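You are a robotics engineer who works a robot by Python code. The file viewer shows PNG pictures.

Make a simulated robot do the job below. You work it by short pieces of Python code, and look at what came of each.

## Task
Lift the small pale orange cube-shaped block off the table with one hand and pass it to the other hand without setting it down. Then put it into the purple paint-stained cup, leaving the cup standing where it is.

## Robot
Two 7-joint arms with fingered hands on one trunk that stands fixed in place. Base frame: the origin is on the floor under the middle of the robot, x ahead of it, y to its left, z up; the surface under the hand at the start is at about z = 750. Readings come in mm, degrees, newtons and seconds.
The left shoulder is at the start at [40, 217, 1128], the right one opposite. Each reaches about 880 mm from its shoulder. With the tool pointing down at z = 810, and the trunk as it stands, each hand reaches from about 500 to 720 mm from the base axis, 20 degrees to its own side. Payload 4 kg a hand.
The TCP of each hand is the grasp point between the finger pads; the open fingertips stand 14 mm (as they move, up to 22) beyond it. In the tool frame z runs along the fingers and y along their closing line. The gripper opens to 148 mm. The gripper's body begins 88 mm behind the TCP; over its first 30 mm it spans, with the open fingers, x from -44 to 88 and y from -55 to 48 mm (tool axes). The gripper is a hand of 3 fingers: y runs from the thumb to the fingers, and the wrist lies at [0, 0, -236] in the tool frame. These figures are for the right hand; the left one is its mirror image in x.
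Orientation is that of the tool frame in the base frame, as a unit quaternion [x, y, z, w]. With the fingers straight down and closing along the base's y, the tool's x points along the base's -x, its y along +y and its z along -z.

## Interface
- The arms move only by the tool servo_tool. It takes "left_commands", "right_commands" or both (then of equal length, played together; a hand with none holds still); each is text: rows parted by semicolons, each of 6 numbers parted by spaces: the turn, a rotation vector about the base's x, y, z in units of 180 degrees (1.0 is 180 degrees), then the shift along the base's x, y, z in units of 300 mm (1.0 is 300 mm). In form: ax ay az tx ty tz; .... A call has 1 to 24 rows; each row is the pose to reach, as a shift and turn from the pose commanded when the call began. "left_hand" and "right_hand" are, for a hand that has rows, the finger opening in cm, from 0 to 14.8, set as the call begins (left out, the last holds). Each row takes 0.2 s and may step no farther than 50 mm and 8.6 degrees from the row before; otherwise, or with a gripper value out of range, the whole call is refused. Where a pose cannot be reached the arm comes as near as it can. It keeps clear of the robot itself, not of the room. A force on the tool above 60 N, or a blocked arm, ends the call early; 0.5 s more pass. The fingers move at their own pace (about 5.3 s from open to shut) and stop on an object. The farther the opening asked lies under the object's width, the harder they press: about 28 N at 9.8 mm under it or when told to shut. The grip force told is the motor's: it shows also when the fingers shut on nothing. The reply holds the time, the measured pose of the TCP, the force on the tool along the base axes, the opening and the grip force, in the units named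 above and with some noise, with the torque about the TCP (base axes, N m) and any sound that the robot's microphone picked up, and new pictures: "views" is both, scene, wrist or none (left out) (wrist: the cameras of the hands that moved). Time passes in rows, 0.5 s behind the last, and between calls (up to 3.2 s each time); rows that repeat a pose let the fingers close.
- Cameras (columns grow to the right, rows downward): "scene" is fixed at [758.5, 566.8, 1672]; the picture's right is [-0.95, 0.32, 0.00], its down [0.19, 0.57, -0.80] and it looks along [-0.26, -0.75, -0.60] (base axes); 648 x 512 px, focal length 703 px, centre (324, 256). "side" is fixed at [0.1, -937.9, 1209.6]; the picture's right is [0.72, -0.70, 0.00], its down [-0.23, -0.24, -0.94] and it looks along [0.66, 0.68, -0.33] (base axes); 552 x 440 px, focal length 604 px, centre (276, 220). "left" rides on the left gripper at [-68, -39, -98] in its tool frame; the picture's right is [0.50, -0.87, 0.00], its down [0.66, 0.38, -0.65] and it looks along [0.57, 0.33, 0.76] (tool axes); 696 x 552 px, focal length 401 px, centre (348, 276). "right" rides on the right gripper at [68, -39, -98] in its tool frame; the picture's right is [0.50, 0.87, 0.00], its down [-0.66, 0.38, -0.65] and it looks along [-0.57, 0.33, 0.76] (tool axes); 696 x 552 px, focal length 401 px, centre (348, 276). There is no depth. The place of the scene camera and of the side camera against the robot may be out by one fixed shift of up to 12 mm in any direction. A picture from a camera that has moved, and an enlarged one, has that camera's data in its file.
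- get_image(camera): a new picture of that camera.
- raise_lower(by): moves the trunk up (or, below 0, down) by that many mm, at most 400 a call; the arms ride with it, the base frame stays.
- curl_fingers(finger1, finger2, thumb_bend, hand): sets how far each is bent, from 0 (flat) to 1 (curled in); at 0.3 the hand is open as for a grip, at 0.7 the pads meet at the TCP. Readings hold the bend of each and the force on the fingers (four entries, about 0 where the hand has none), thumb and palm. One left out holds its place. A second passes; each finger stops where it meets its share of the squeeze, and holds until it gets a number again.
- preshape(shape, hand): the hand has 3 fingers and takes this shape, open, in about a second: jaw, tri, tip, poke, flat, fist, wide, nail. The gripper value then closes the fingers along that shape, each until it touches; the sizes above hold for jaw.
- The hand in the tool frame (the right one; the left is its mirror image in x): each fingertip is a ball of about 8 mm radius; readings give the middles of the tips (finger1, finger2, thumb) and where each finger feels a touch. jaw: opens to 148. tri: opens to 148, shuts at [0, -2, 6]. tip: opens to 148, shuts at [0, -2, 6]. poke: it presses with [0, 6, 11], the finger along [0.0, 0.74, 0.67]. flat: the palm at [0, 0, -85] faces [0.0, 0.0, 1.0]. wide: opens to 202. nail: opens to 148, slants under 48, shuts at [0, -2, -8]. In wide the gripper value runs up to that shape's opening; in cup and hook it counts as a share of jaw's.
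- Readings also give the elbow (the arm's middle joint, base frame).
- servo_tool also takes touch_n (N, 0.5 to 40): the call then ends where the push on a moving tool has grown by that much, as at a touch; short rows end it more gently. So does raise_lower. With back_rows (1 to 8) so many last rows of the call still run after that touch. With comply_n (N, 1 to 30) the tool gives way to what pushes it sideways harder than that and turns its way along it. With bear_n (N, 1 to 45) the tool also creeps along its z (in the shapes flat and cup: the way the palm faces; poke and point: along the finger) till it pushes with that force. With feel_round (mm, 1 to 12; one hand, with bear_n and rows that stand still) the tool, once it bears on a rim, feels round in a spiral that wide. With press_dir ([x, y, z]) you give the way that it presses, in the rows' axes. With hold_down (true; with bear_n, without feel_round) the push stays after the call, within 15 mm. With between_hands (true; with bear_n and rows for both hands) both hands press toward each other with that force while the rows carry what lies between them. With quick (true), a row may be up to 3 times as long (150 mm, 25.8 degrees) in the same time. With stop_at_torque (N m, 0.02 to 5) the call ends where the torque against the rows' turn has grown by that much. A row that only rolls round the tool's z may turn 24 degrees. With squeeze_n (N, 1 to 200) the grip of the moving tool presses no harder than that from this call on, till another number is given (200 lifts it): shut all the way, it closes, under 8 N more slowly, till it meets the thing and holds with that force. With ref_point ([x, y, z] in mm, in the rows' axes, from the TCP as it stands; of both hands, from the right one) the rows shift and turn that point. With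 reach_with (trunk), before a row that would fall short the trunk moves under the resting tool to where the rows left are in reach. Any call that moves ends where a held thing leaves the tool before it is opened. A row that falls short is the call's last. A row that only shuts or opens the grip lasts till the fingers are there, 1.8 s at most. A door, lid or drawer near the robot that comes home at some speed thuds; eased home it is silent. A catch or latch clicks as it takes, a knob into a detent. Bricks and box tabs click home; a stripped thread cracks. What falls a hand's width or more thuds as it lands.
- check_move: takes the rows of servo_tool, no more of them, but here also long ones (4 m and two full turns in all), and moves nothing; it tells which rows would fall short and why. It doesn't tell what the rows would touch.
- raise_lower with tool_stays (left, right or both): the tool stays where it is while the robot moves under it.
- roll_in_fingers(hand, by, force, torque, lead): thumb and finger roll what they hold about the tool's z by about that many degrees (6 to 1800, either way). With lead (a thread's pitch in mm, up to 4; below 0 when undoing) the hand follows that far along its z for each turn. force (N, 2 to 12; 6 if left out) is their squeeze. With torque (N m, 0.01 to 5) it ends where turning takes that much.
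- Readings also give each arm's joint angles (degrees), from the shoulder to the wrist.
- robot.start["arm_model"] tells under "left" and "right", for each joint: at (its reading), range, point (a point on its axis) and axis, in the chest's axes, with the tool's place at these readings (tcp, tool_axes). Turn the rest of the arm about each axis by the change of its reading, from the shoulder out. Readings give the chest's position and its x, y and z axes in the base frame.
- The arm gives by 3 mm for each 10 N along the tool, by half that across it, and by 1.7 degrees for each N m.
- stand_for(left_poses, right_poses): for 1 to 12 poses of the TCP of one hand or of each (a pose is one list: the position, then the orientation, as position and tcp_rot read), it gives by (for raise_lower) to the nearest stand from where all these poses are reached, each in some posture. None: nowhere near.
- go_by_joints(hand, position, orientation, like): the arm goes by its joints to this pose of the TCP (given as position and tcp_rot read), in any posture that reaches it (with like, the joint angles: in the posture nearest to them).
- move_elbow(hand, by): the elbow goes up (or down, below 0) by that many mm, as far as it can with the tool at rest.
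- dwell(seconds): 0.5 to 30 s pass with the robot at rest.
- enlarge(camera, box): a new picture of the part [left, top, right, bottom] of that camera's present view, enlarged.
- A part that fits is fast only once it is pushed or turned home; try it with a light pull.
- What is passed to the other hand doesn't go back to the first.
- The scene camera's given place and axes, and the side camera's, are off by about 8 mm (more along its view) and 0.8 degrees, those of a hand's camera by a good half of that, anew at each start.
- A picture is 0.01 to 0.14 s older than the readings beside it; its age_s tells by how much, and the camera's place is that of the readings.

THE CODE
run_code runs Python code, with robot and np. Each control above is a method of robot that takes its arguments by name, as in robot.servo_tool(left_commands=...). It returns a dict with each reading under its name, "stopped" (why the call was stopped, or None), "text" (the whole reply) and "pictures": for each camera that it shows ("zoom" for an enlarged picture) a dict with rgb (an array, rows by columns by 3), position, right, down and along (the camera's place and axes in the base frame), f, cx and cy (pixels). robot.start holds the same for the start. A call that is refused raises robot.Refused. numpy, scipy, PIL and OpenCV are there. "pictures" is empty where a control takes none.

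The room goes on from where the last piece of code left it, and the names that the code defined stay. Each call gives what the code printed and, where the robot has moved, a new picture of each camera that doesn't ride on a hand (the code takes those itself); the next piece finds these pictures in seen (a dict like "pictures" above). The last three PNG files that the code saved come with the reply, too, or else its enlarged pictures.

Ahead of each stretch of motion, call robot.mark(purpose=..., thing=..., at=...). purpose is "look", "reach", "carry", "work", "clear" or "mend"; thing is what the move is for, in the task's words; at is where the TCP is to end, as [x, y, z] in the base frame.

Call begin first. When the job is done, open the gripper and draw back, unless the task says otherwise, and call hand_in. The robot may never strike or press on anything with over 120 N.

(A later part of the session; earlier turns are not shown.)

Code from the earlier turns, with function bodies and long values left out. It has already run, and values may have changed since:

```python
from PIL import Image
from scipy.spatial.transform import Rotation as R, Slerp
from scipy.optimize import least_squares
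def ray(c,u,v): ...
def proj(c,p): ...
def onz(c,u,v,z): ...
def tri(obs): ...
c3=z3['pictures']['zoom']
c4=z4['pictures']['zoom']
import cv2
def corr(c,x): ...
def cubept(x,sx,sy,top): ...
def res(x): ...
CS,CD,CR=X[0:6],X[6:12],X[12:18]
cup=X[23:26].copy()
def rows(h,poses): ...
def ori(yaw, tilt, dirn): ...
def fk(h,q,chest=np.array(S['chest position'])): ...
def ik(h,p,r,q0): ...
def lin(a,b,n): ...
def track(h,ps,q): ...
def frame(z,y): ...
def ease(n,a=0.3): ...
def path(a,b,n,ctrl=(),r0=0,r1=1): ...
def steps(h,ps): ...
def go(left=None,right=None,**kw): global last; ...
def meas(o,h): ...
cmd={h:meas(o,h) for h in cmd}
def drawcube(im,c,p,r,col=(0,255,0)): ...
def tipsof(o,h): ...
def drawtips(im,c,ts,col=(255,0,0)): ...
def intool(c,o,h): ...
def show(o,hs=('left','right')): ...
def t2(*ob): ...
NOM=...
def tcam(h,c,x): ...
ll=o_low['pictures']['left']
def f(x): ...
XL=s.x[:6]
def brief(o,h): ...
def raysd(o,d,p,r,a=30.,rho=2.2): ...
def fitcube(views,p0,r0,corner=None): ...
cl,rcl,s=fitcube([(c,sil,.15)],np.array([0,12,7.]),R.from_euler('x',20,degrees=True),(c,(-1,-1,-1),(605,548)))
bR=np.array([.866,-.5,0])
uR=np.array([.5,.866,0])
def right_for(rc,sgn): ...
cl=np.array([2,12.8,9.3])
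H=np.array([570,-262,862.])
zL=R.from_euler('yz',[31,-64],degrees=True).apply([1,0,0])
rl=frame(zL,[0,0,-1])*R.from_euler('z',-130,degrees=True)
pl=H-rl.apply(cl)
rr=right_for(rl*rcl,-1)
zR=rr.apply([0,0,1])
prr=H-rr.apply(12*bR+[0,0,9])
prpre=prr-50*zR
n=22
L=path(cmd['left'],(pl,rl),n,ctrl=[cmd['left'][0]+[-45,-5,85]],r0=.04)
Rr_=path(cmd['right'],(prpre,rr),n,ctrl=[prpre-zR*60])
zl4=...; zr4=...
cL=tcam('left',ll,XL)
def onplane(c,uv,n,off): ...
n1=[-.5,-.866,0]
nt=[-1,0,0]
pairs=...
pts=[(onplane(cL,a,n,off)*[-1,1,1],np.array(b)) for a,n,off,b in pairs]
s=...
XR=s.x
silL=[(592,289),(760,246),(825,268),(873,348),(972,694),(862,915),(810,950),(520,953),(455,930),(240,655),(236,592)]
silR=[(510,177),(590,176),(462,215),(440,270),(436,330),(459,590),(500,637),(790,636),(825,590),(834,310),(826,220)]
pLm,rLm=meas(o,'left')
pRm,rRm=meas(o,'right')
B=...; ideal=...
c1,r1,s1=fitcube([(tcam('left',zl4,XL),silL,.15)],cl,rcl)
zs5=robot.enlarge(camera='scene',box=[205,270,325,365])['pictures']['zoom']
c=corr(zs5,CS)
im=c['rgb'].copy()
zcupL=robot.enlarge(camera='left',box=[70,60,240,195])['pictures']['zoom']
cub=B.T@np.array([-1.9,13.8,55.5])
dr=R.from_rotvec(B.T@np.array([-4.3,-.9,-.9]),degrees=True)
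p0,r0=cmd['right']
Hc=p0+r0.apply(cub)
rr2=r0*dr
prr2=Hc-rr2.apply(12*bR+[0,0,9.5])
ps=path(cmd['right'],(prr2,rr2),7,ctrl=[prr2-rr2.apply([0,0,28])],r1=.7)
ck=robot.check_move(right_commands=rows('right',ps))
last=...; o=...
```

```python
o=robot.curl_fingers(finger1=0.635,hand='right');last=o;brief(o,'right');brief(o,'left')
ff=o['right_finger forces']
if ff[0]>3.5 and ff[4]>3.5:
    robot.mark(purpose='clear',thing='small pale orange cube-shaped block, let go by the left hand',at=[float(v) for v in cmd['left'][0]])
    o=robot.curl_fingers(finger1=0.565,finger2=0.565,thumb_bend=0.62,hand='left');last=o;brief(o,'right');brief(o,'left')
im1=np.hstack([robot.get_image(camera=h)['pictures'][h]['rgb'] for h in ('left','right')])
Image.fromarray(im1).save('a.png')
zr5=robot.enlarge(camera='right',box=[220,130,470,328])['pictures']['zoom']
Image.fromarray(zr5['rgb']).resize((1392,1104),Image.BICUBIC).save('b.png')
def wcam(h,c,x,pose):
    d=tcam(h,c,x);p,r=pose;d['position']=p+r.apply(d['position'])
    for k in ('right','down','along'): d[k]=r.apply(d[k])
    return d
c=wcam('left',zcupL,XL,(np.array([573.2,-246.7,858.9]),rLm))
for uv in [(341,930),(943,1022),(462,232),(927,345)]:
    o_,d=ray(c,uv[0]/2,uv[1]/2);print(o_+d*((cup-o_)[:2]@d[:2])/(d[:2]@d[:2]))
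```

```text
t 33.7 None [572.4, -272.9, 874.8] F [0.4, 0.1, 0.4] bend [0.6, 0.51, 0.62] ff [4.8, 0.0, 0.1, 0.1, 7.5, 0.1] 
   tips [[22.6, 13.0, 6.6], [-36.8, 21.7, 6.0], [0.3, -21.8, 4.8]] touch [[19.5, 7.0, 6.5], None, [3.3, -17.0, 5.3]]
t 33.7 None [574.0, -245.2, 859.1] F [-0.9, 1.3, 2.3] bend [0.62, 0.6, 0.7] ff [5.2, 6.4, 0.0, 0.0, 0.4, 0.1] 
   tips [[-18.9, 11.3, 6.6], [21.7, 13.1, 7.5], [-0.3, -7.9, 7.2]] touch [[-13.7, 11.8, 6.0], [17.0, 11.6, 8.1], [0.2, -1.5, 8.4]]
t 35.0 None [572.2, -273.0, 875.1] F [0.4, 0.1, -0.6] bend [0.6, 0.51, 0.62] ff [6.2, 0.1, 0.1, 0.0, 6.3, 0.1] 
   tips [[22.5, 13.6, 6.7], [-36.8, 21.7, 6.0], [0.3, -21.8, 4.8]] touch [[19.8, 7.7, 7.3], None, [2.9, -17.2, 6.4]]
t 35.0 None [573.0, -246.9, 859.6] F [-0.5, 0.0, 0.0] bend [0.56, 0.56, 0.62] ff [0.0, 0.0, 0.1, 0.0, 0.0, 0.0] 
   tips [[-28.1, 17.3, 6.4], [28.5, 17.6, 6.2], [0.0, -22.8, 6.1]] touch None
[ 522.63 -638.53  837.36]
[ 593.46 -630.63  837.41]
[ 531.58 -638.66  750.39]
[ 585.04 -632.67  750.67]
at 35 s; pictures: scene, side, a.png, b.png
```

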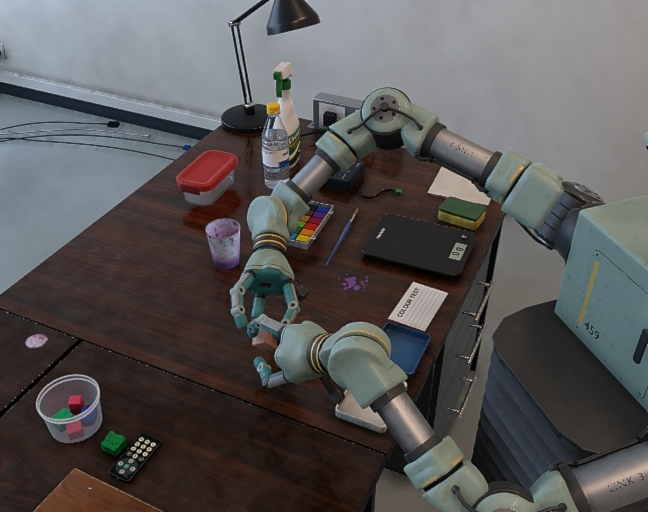

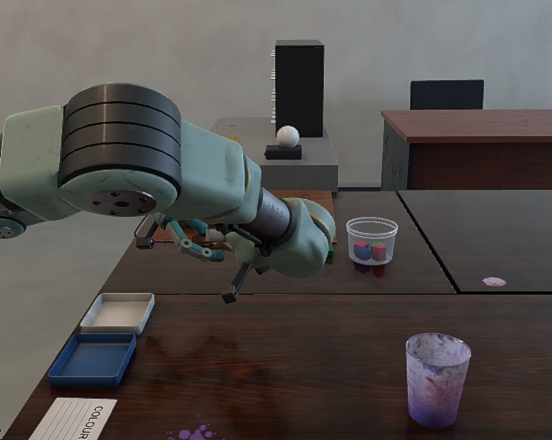

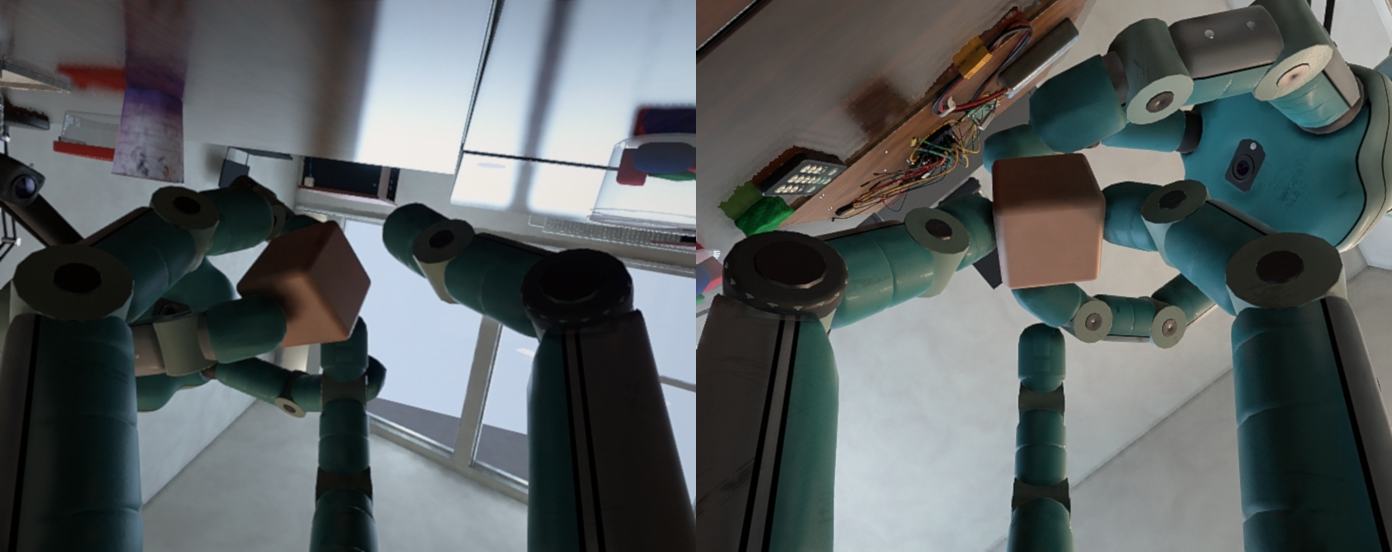

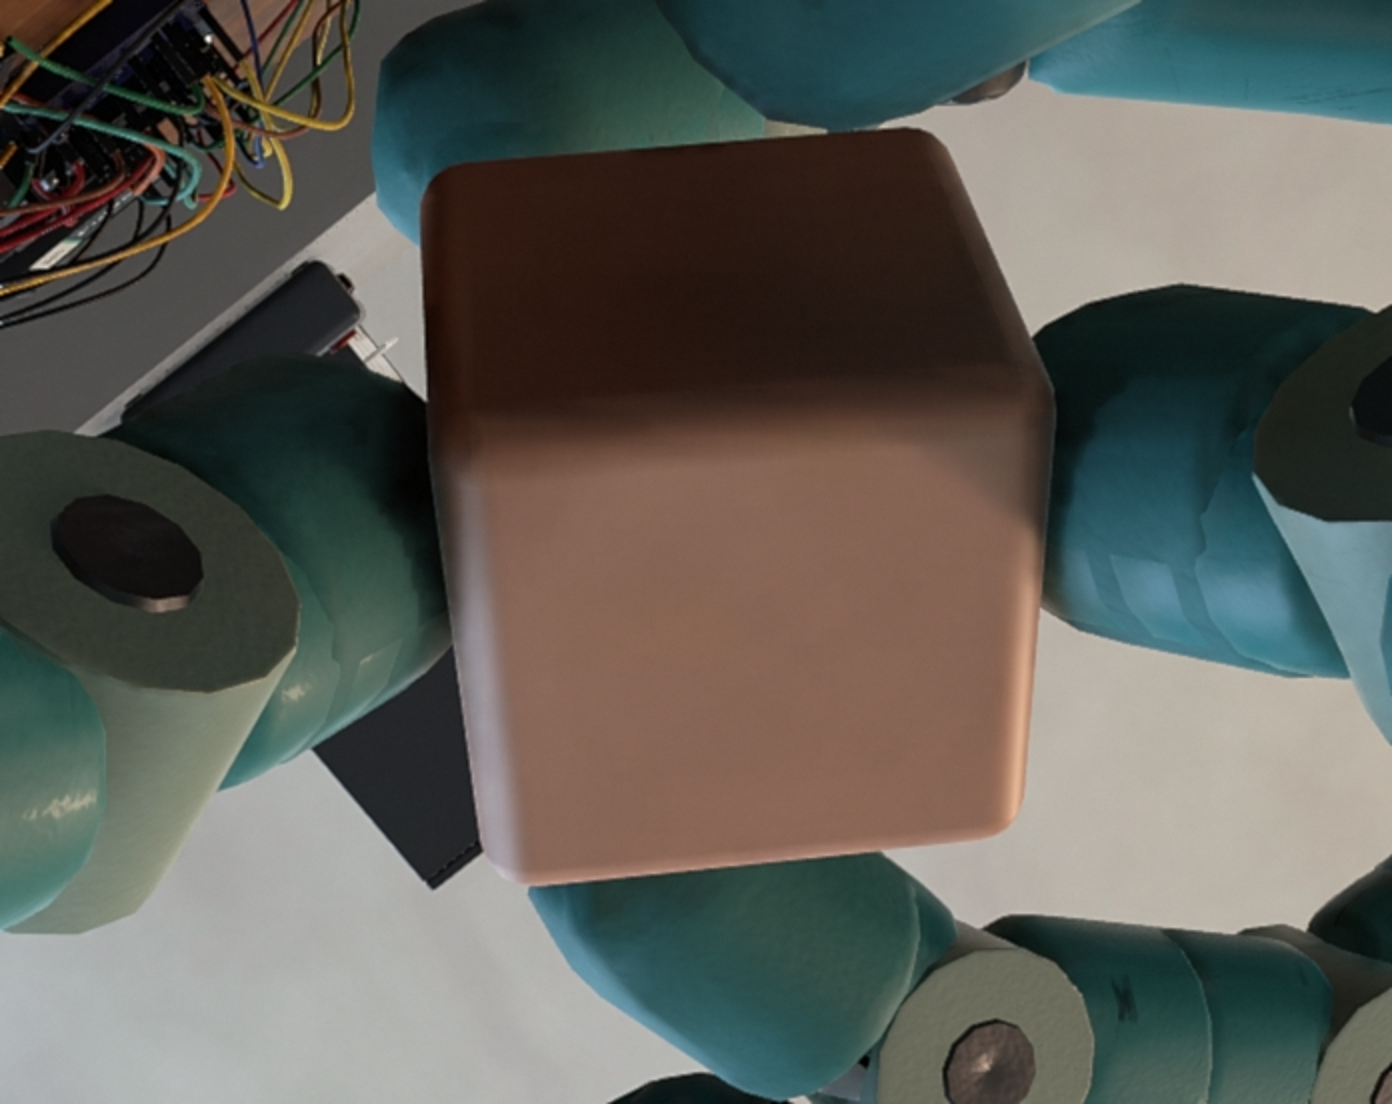

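```python
raysd.__defaults__=(29.35,2.2)
silR=[(480,161),(890,128),(960,175),(1038,352),(1052,450),(1025,790),(970,841),(550,884),(478,830),(433,480),(421,230)]
cR_,rcR,s=fitcube([(tcam('right',zr5,XR),silR,.15)],12*bR+[0,0,9.5],ideal)
print(B@cR_,B@(rcR*ideal.inv()).as_rotvec(degrees=True),s.cost)
cup=np.array([557.3,-637,837.2])
zc=R.from_euler('yz',[78,-39],degrees=True).apply([1,0,0]);b=-np.array([np.cos(np.radians(-39)),np.sin(np.radians(-39)),0]);b-=zc*(b@zc);b/=np.linalg.norm(b)
rcup=frame(zc,-.5*b+.866*np.cross(zc,b))
off=np.array([572.0,-272.9,874.9])-cmd['right'][0];print('off',off)
pc_pre=cup+[0,0,42]-rcup.apply(cR_)-off
p0,r0=cmd['right'];zR=r0.apply([0,0,1])
ps=path(cmd['right'],(pc_pre,rcup),20,ctrl=[p0-zR*150,pc_pre+[-15,60,45]],r0=.1,r1=.97);print(steps('right',ps))
print([ (B@r0.inv().apply(p-p0)).round(1) for p,r in ps[:7]])
ck=robot.check_move(right_commands=rows('right',ps+[(pc_pre+[4,-4,-40],rcup)]));print(ck['text'])
if 'every row' in ck['text']:
    robot.mark(purpose='carry',thing='small pale orange cube-shaped block, into the purple paint-stained cup',at=[float(v) for v in pc_pre+off+[0,0,-36]])
    o=go(right=ps,views='wrist');show(o,['right']);brief(o,'left');o_cup=o
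    zr6=robot.enlarge(camera='right',box=[180,40,520,310])['pictures']['zoom']
    zd6=robot.enlarge(camera='side',box=[350,230,540,382])['pictures']['zoom']
    zs6=robot.enlarge(camera='scene',box=[165,170,295,273])['pictures']['zoom']
    pm,rm=meas(o,'right');th=np.linspace(0,2*np.pi,60)
    for nm,c in (('a',wcam('right',zr6,XR,(pm,rm))),('b',corr(zd6,CD)),('c',corr(zs6,CS))):
        im=c['rgb'].copy();drawcube(im,c,pm+rm.apply(cR_),rm*rcR);drawtips(im,c,tipsof(o,'right'))
        for t in th: cv2.circle(im,tuple(int(round(v)) for v in proj(c,cup+36*np.array([np.cos(t),np.sin(t),0]))),1,(255,255,0),-1)
        Image.fromarray(im).resize((im.shape[1]*2,im.shape[0]*2),Image.BICUBIC).save(nm+'.png')
```

```text
[ 2.    9.98 10.19] [ 0.04  6.22 -2.09] 0.549927955813207
off [-1.58  1.75  2.3 ]
(np.float64(28.451524823580307), np.float64(6.846409163032823))
[array([-0. , -0. , -3.8]), array([ -0.3,  -0.1, -14.9]), array([ -1.4,  -0.5, -32.4]), array([ -4. ,  -1.4, -55.1]), array([ -8.5,  -2.8, -81.2]), array([ -15. ,   -4.8, -108.7]), array([ -23.1,   -7. , -135.9])]
every row is in reach
right fingertips at the last pose, as now bent (base frame): [[572.0, -622.0, 842.0], [601.0, -674.0, 854.0], [547.0, -656.0, 844.0]]
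t 40.2 stopped None
right_position: [563.2, -643.4, 891.0]
right_tcp_rot: [0.562, 0.821, -0.009, 0.103]
right_wrist_force: [0.0, 0.3, -0.6]
right_ft_torque: [0.01, 0.01, -0.03]
right_finger_gap: 26.2
right_finger_force: 5.9
right_shape: fingers
right_bend: [0.6, 0.51, 0.62]
right_finger forces: [6.2, 0.0, 0.1, 0.1, 6.3, 0.0]
right_fingertips: [[22.5, 13.6, 6.7], [-36.8, 21.7, 6.0], [-0.6, -21.7, 4.4]]
right_touch: [[20.2, 7.8, 7.5], -, [2.8, -16.8, 6.0]]
right_joint angles: [-56.8, 142.1, -9.0, 36.6, -35.5, 80.0, 101.2]
right_elbow: [296.4, -446.6, 1148.9]
right joints allow a turn about the tool's z of: [70.0, -280.0]
t 40.2 None [573.0, -246.8, 859.6] F [-0.2, 1.0, -0.2] bend [0.56, 0.56, 0.62] ff [0.0, 0.0, 0.0, 0.0, 0.0, 0.0] 
   tips [[-28.1, 17.3, 6.4], [28.5, 17.6, 6.2], [0.0, -22.8, 6.1]] touch None
at 40 s; pictures: scene, side, a.png, b.png, c.png
```

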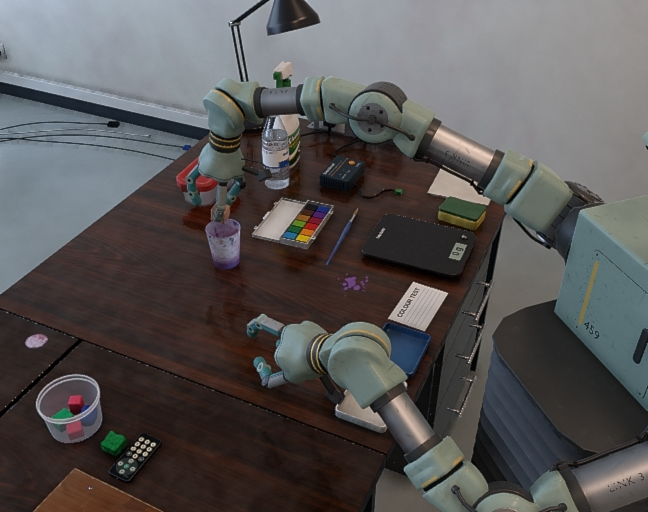

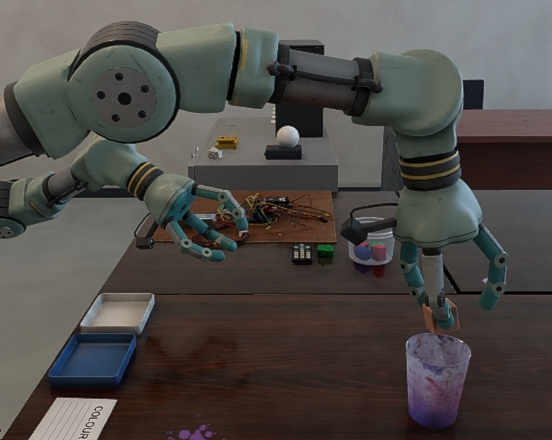

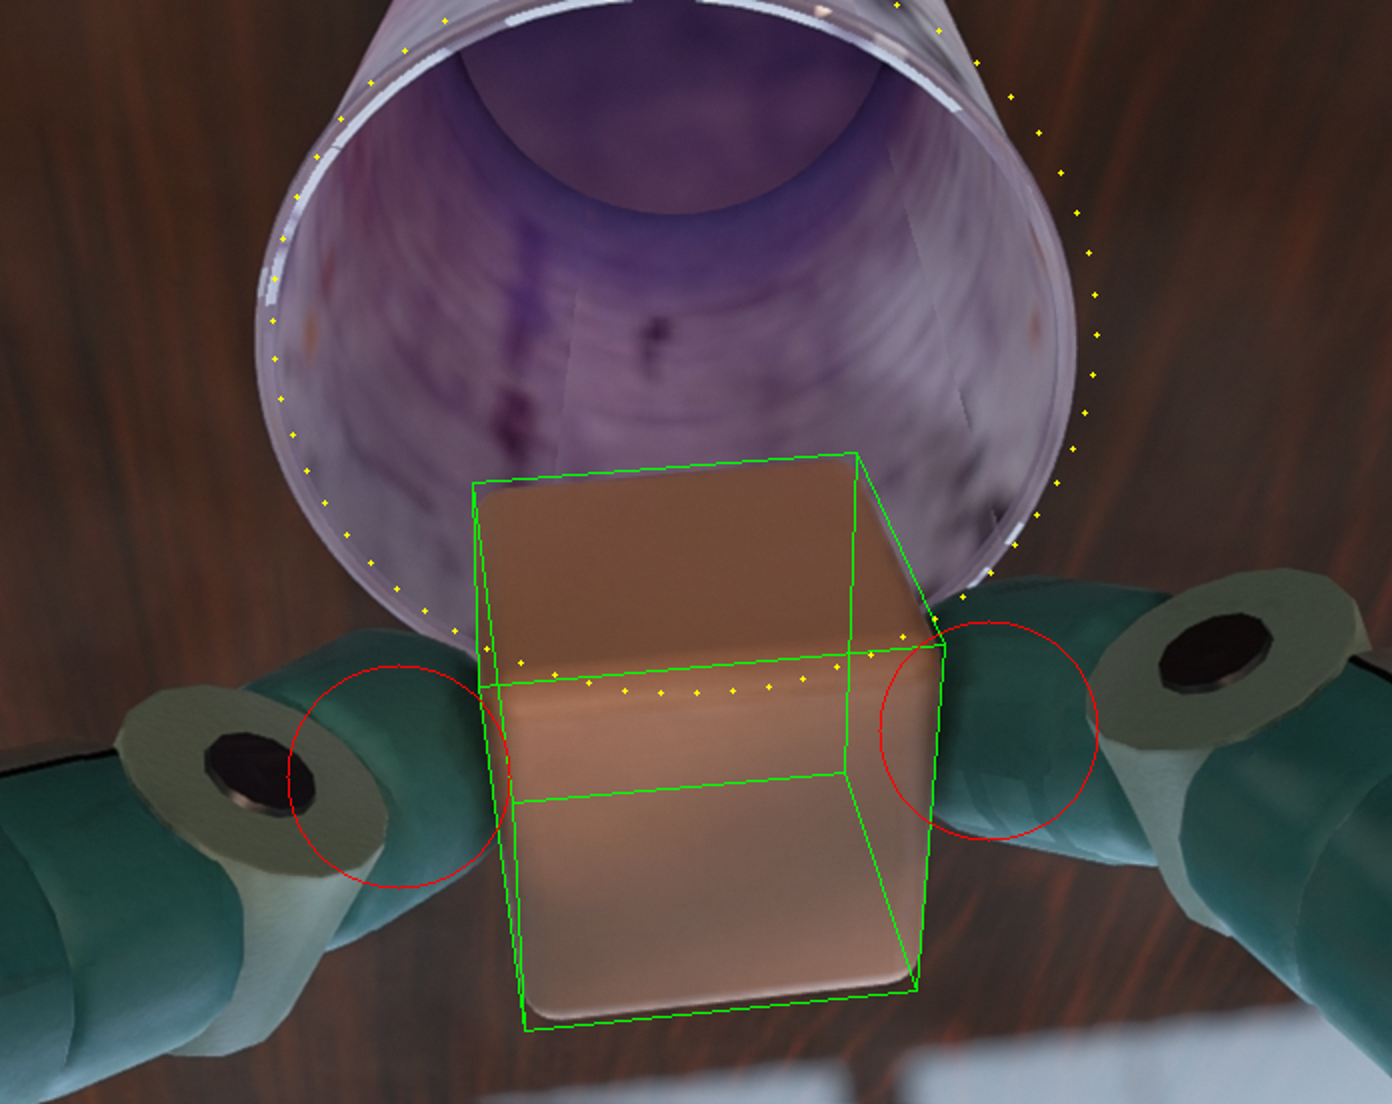

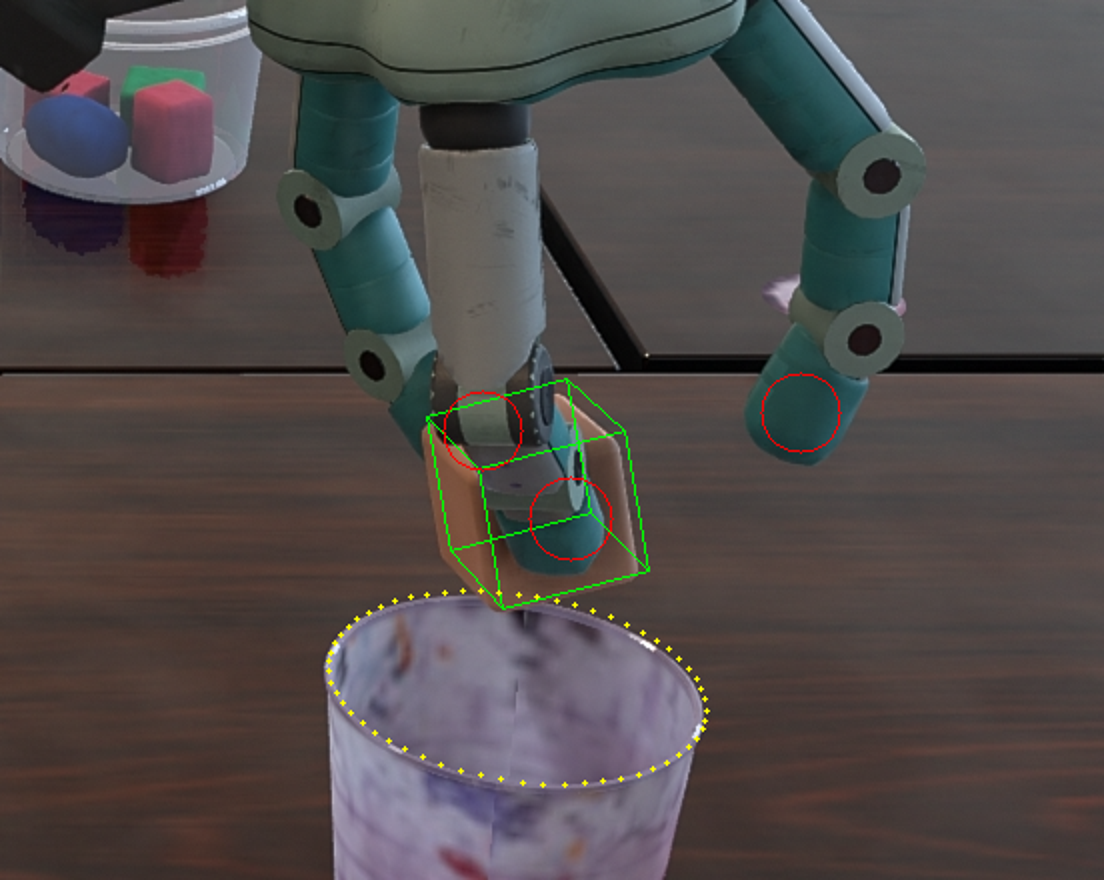

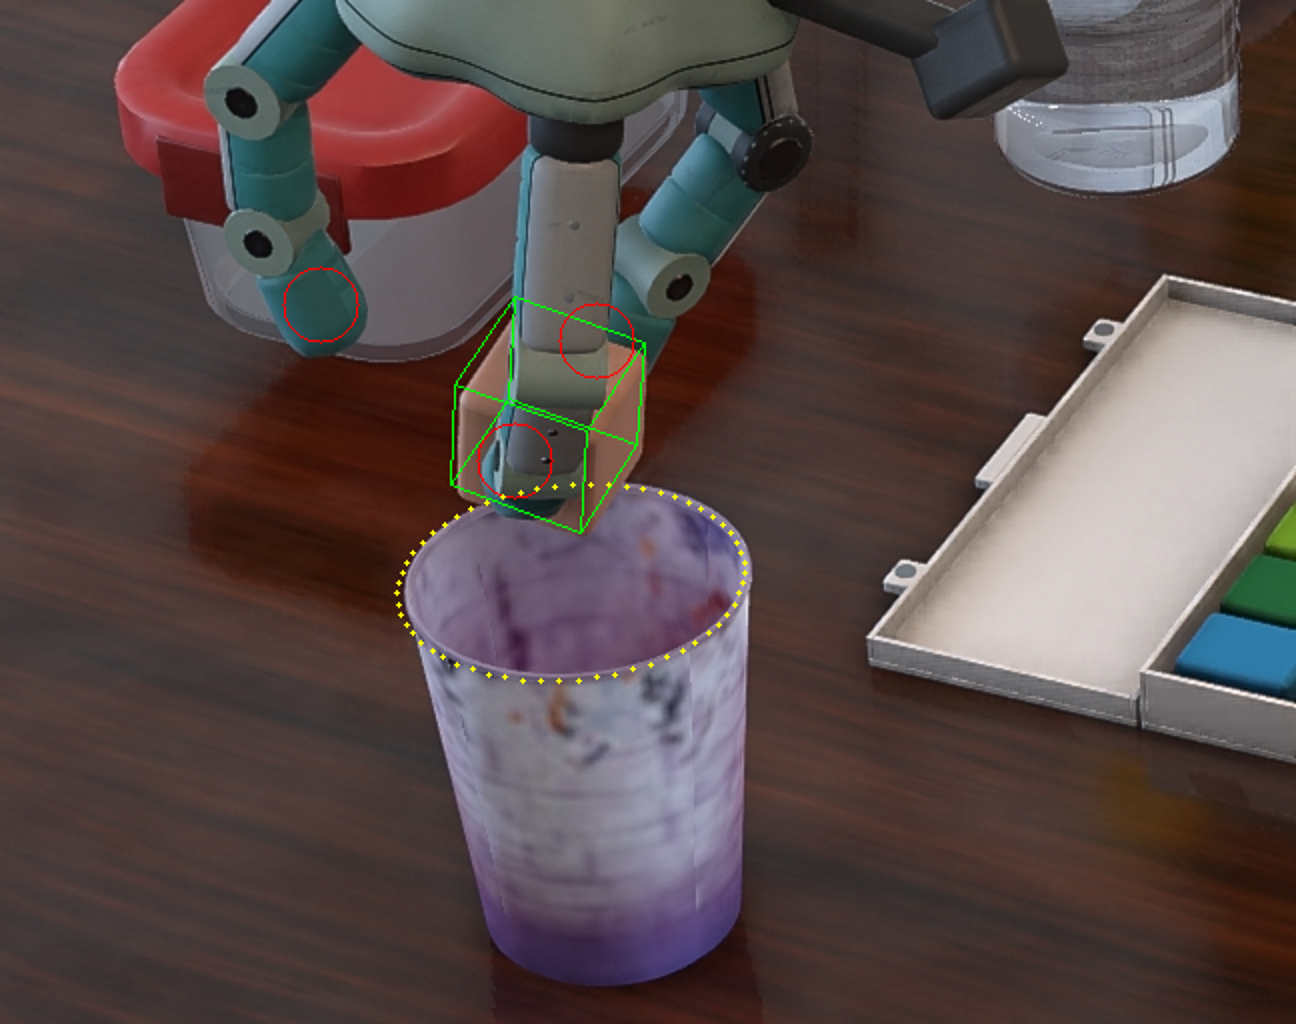

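```python
c=wcam('right',zr6,XR,(pm,rm))
rim=[(255,330),(1077,345),(300,172),(1030,172),(295,510),(400,617),(1035,515),(980,585)]
s=least_squares(lambda x:[np.linalg.norm(onz(c,u/2,v/2,x[2])[:2]-x[:2])-35.8 for u,v in rim]+[(x[2]-838)/5],cup);print(s.x,s.fun);cupH=s.x
print('cube now',pm+rm.apply(cR_))
ct=tcam('right',zr6,XR)
nt_=np.array([1,0,0.]);n1_=np.array([.5,-.866,0])
dipT=onplane(ct,(260/2,772/2),nt_,9.8)-9.8*nt_;dip1=onplane(ct,(1216/2,651/2),n1_,9.8)-9.8*n1_;print(dipT,dip1)
eT=np.array([0,-1,0.]);e1=np.array([.866,.5,0])
segs=[(dipT,np.array([0,-21.8,5])+2*eT+[0,0,1.3],eT),(dip1,np.array([22.5,13.6,6.7])+2*e1+[0,0,1.3],e1)]
for db in (0,3):
  for h in (6,3,0,-3,-6):
    out=[]
    for op in (0,3,5):
        p=cupH+[0,0,h]-rm.apply(cR_+db*bR)
        m=[]
        for a_,b_,e in segs:
            q=np.array([p+rm.apply(a_*t+b_*(1-t)+op*e) for t in np.linspace(0,1,20)])-cupH
            rr_=np.linalg.norm(q[:,:2],axis=1)
            m.append(np.where(q[:,2]>0,np.hypot(rr_-34,q[:,2]),34+q[:,2]*.1-rr_).min()-9.7)
        out.append(np.round(m,1))
    print(db,h,out)
```

```text
[ 556.78 -638.48  839.49] [-0.06 -0.16  0.    0.03  0.52 -0.41  0.21  0.07  0.3 ]
cube now [ 558.46 -637.05  878.97]
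[ -0.   -31.85 -15.94] [ 36.25  20.93 -11.07]
0 6 [array([5. , 3.4]), array([2.8, 1. ]), array([ 1.4, -0.5])]
0 3 [array([3.3, 1.5]), array([ 0.8, -0.9]), array([-0.8, -2.5])]
0 0 [array([ 2. , -0.4]), array([-0.7, -2.8]), array([-2.5, -4.4])]
0 -3 [array([ 0.9, -2.3]), array([-1.8, -4.7]), array([-3.6, -6.3])]
0 -6 [array([-0.2, -4.2]), array([-2.9, -6.6]), array([-4.7, -8.2])]
3 6 [array([5.5, 4. ]), array([3.4, 1.7]), array([2.1, 0.3])]
3 3 [array([3.7, 2.3]), array([ 1.4, -0.1]), array([-0.1, -1.7])]
3 0 [array([2.4, 0.5]), array([-0.2, -1.9]), array([-1.9, -3.5])]
3 -3 [array([ 1.4, -1.3]), array([-1.2, -3.7]), array([-2.9, -5.4])]
3 -6 [array([ 0.4, -3.2]), array([-2.2, -5.6]), array([-4. , -7.2])]
at 40 s; pictures: none, as the robot has not moved
```

```python
tgt=cupH+[0,0,6.5]-rm.apply(cR_+2*bR+0.7*uR)
pc=cmd['right'][0]+(tgt-pm);print(tgt-pm)
robot.mark(purpose='carry',thing='small pale orange cube-shaped block, into the purple paint-stained cup',at=[float(v) for v in tgt])
o=go(right=path(cmd['right'],(pc,rcup),5,ctrl=[pc+[0,0,16]]),views='wrist');brief(o,'right');im0=o['pictures']['right']['rgb']
if not o['stopped'] and np.linalg.norm(np.array(o['right_position'])-tgt)<4:
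    robot.mark(purpose='clear',thing='small pale orange cube-shaped block, let go in the cup',at=[float(v) for v in tgt])
    o=robot.curl_fingers(finger1=0.582,thumb_bend=0.604,hand='right');last=o;show(o,['right'])
im1=robot.get_image(camera='right')['pictures']['right']['rgb']
Image.fromarray(np.hstack([im0,im1])).save('a.png')
zd7=robot.enlarge(camera='side',box=[350,280,550,440])['pictures']['zoom']
Image.fromarray(zd7['rgb']).resize((1104,880),Image.BICUBIC).save('b.png')
```

```text
[ -0.59  -3.21 -32.57]
t 41.7 None [561.6, -645.5, 859.5] F [-0.8, 0.3, 0.1] bend [0.6, 0.51, 0.62] ff [6.2, 0.0, 0.0, 0.1, 6.2, 0.0] 
   tips [[22.5, 13.6, 6.7], [-36.8, 21.7, 6.0], [-0.6, -21.7, 4.4]] touch [[19.2, 8.5, 7.6], None, [3.0, -17.0, 5.8]]
t 42.6 stopped None
right_position: [561.4, -645.8, 859.6]
right_tcp_rot: [0.562, 0.821, -0.009, 0.103]
right_wrist_force: [0.0, -0.4, -0.4]
right_mean force: [0.01, 0.05, 0.06]
right_ft_torque: [-0.02, -0.03, -0.01]
right_finger_gap: 33.8
right_finger_force: 0.1
right_shape: fingers
right_bend: [0.58, 0.51, 0.59]
right_finger forces: [0.1, 0.0, 0.1, 0.2, 0.1, 0.0]
right_fingertips: [[26.2, 14.2, 6.3], [-36.8, 21.7, 6.0], [-0.4, -26.9, 5.1]]
right_joint angles: [-58.7, 141.1, -7.9, 39.4, -34.0, 74.4, 103.4]
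right_elbow: [298.1, -451.7, 1136.7]
at 43 s; pictures: scene, side, a.png, b.png
```

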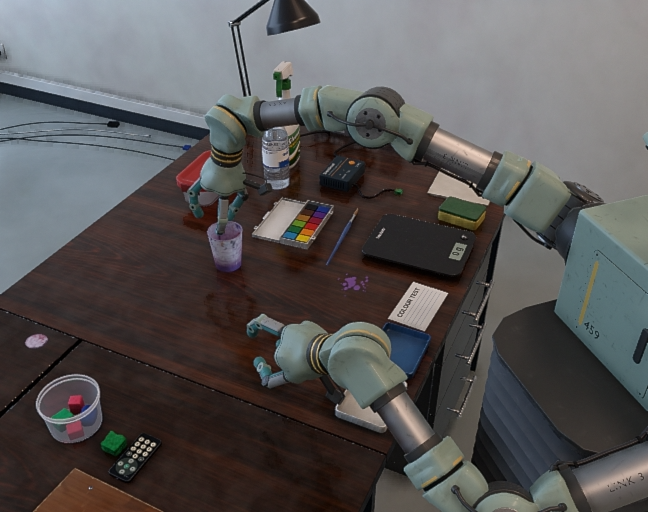

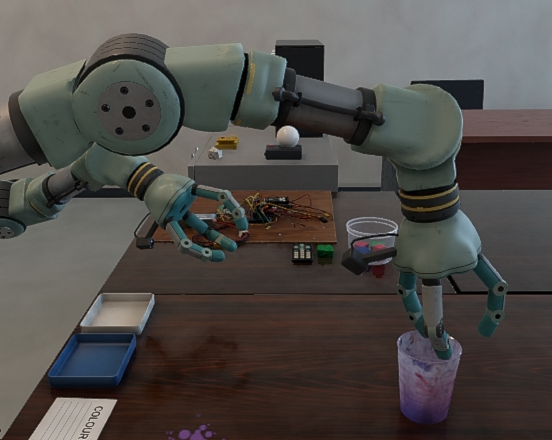

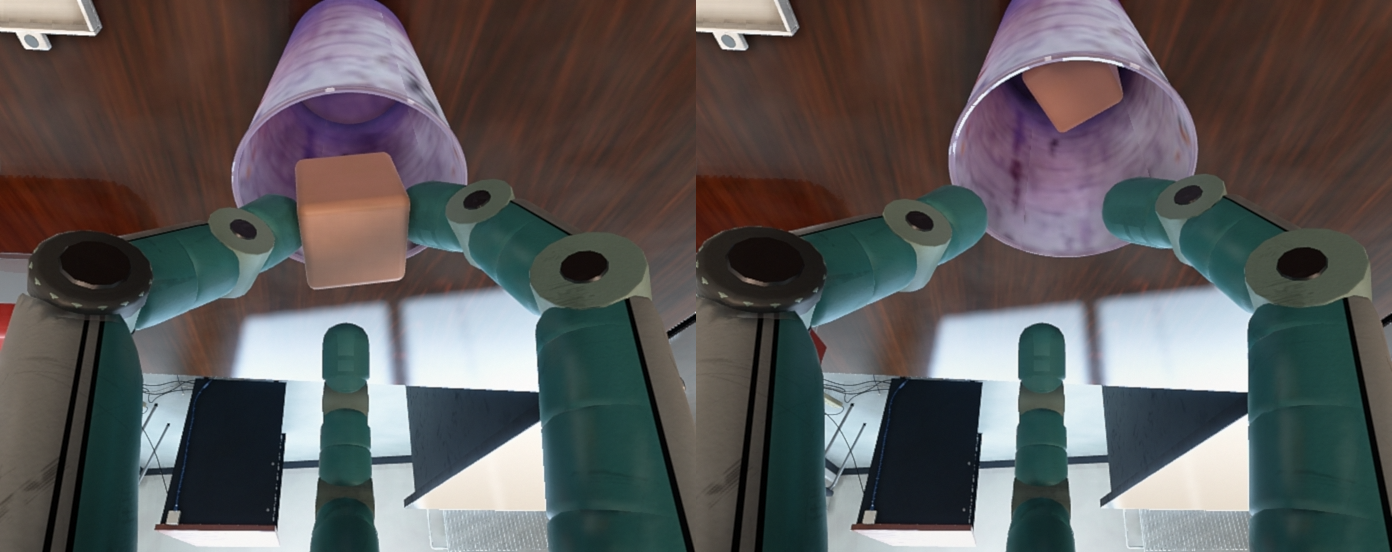

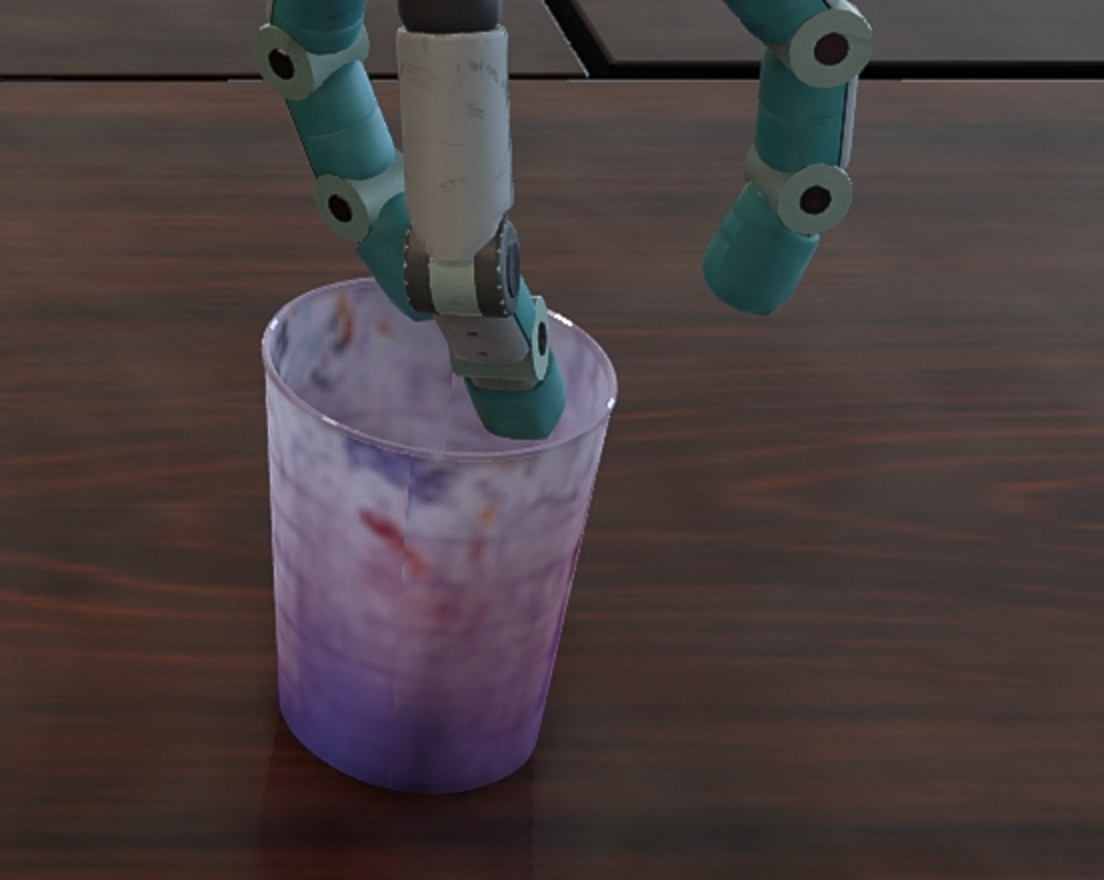

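```python
p0,r0=cmd['right'];pe=p0+[-35,28,120]
ps=path(cmd['right'],(pe,r0),8,ctrl=[p0+[0,0,70]])
ck=robot.check_move(right_commands=rows('right',ps));print(ck['text'])
if 'every row' in ck['text']:
    robot.mark(purpose='clear',thing='purple paint-stained cup',at=[float(v) for v in pe])
    o=go(right=ps,views='wrist');brief(o,'right')
zd8=robot.enlarge(camera='side',box=[380,320,500,440])['pictures']['zoom']
zs8=robot.enlarge(camera='scene',box=[185,205,265,280])['pictures']['zoom']
Image.fromarray(np.hstack([c4['rgb'],zd8['rgb']])).save('a.png');Image.fromarray(np.hstack([c3['rgb'],zs8['rgb']])).save('b.png')
Image.fromarray(np.hstack([robot.get_image(camera=h)['pictures'][h]['rgb'] for h in ('left','right')])).save('c.png')
```

```text
every row is in reach
right fingertips at the last pose, as now bent (base frame): [[533.0, -590.0, 970.0], [561.0, -645.0, 982.0], [503.0, -629.0, 971.0]]
t 45.4 None [528.1, -619.3, 978.1] F [-0.6, 0.8, -0.8] bend [0.58, 0.51, 0.6] ff [0.1, 0.0, 0.0, 0.0, 0.1, 0.0] 
   tips [[26.2, 14.2, 6.3], [-36.8, 21.7, 6.0], [-0.4, -26.0, 6.1]] touch None
at 45 s; pictures: scene, side, a.png, b.png, c.png
```

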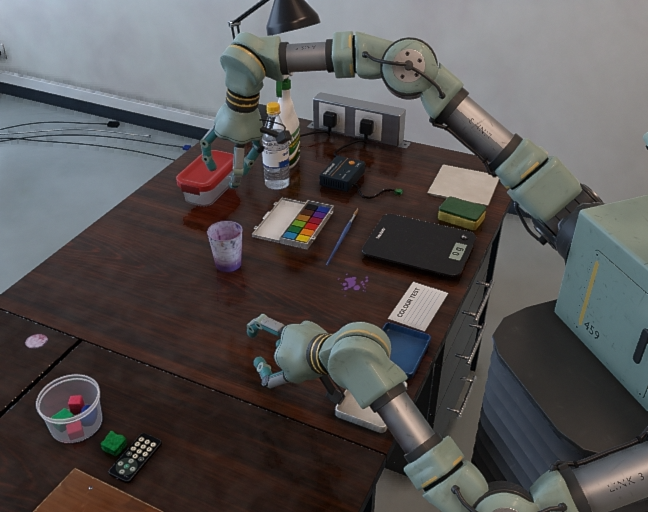

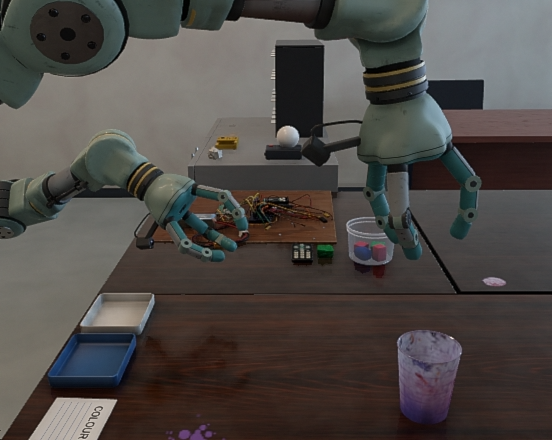

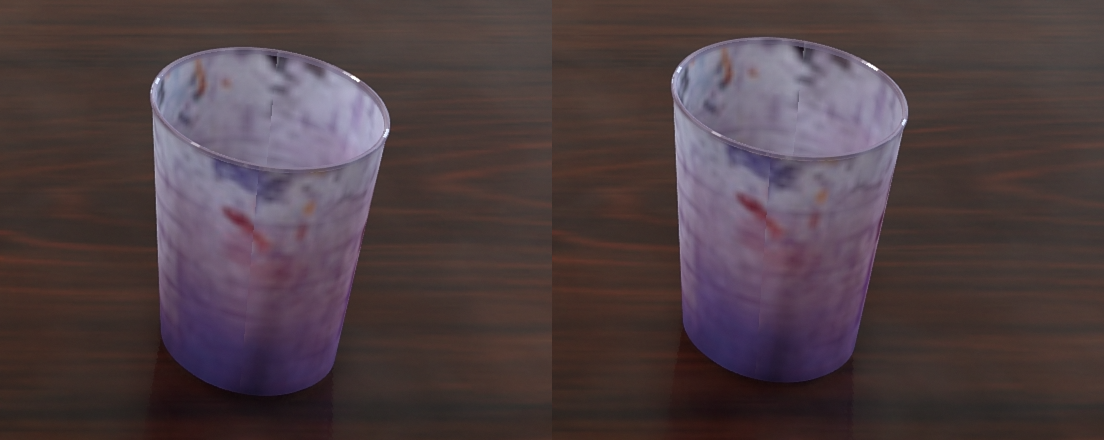

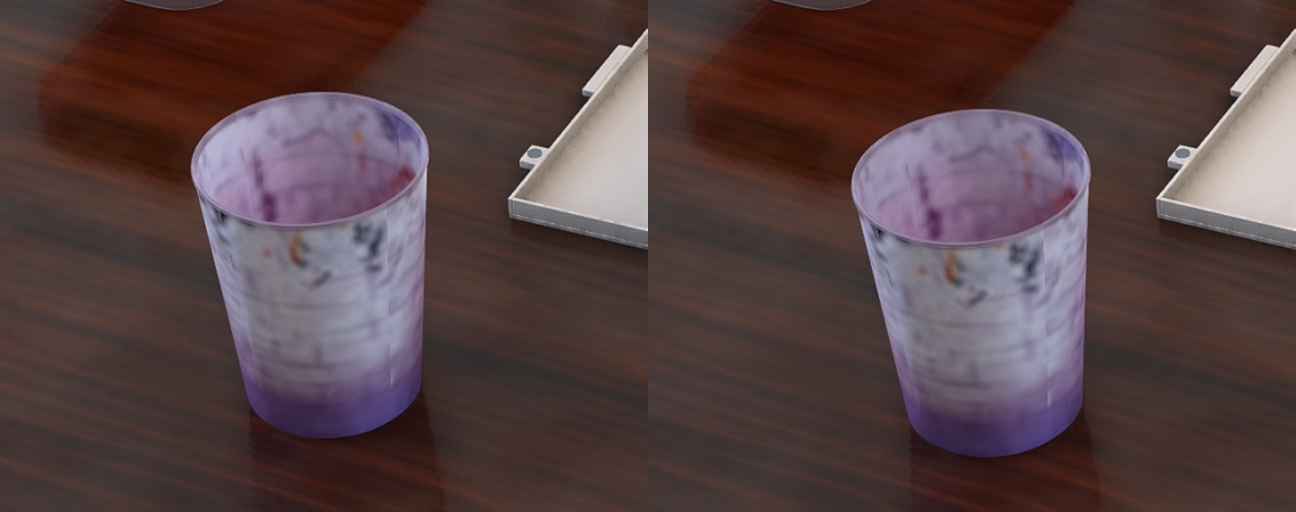

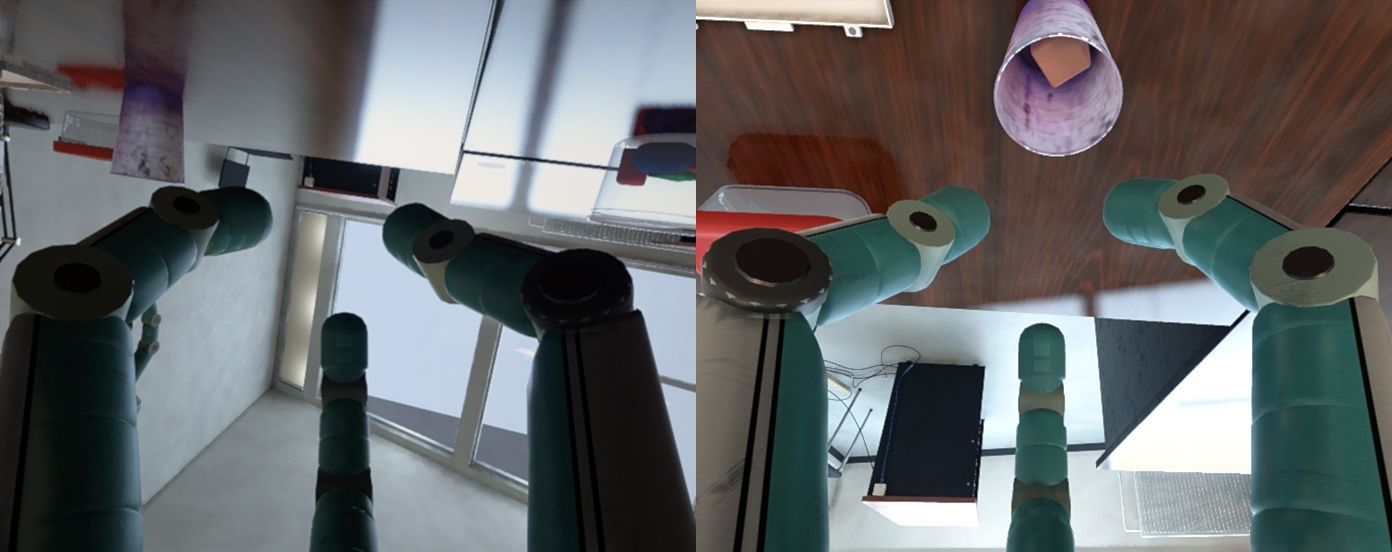

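```python
a_,_=tri([(corr(c3,CS),310,159),(corr(c4,CD),270,109)]);b_,_=tri([(corr(zs8,CS),971-648,178),(corr(zd8,CD),789.5-552,99.5)])
print(a_,b_,np.linalg.norm(b_-a_))
```

```text
[ 555.52 -638.09  836.03] [ 553.97 -627.52  835.58] 10.70016576519407
at 45 s; pictures: none, as the robot has not moved
```

Request:
hand_in()

```text
Handed in.
```

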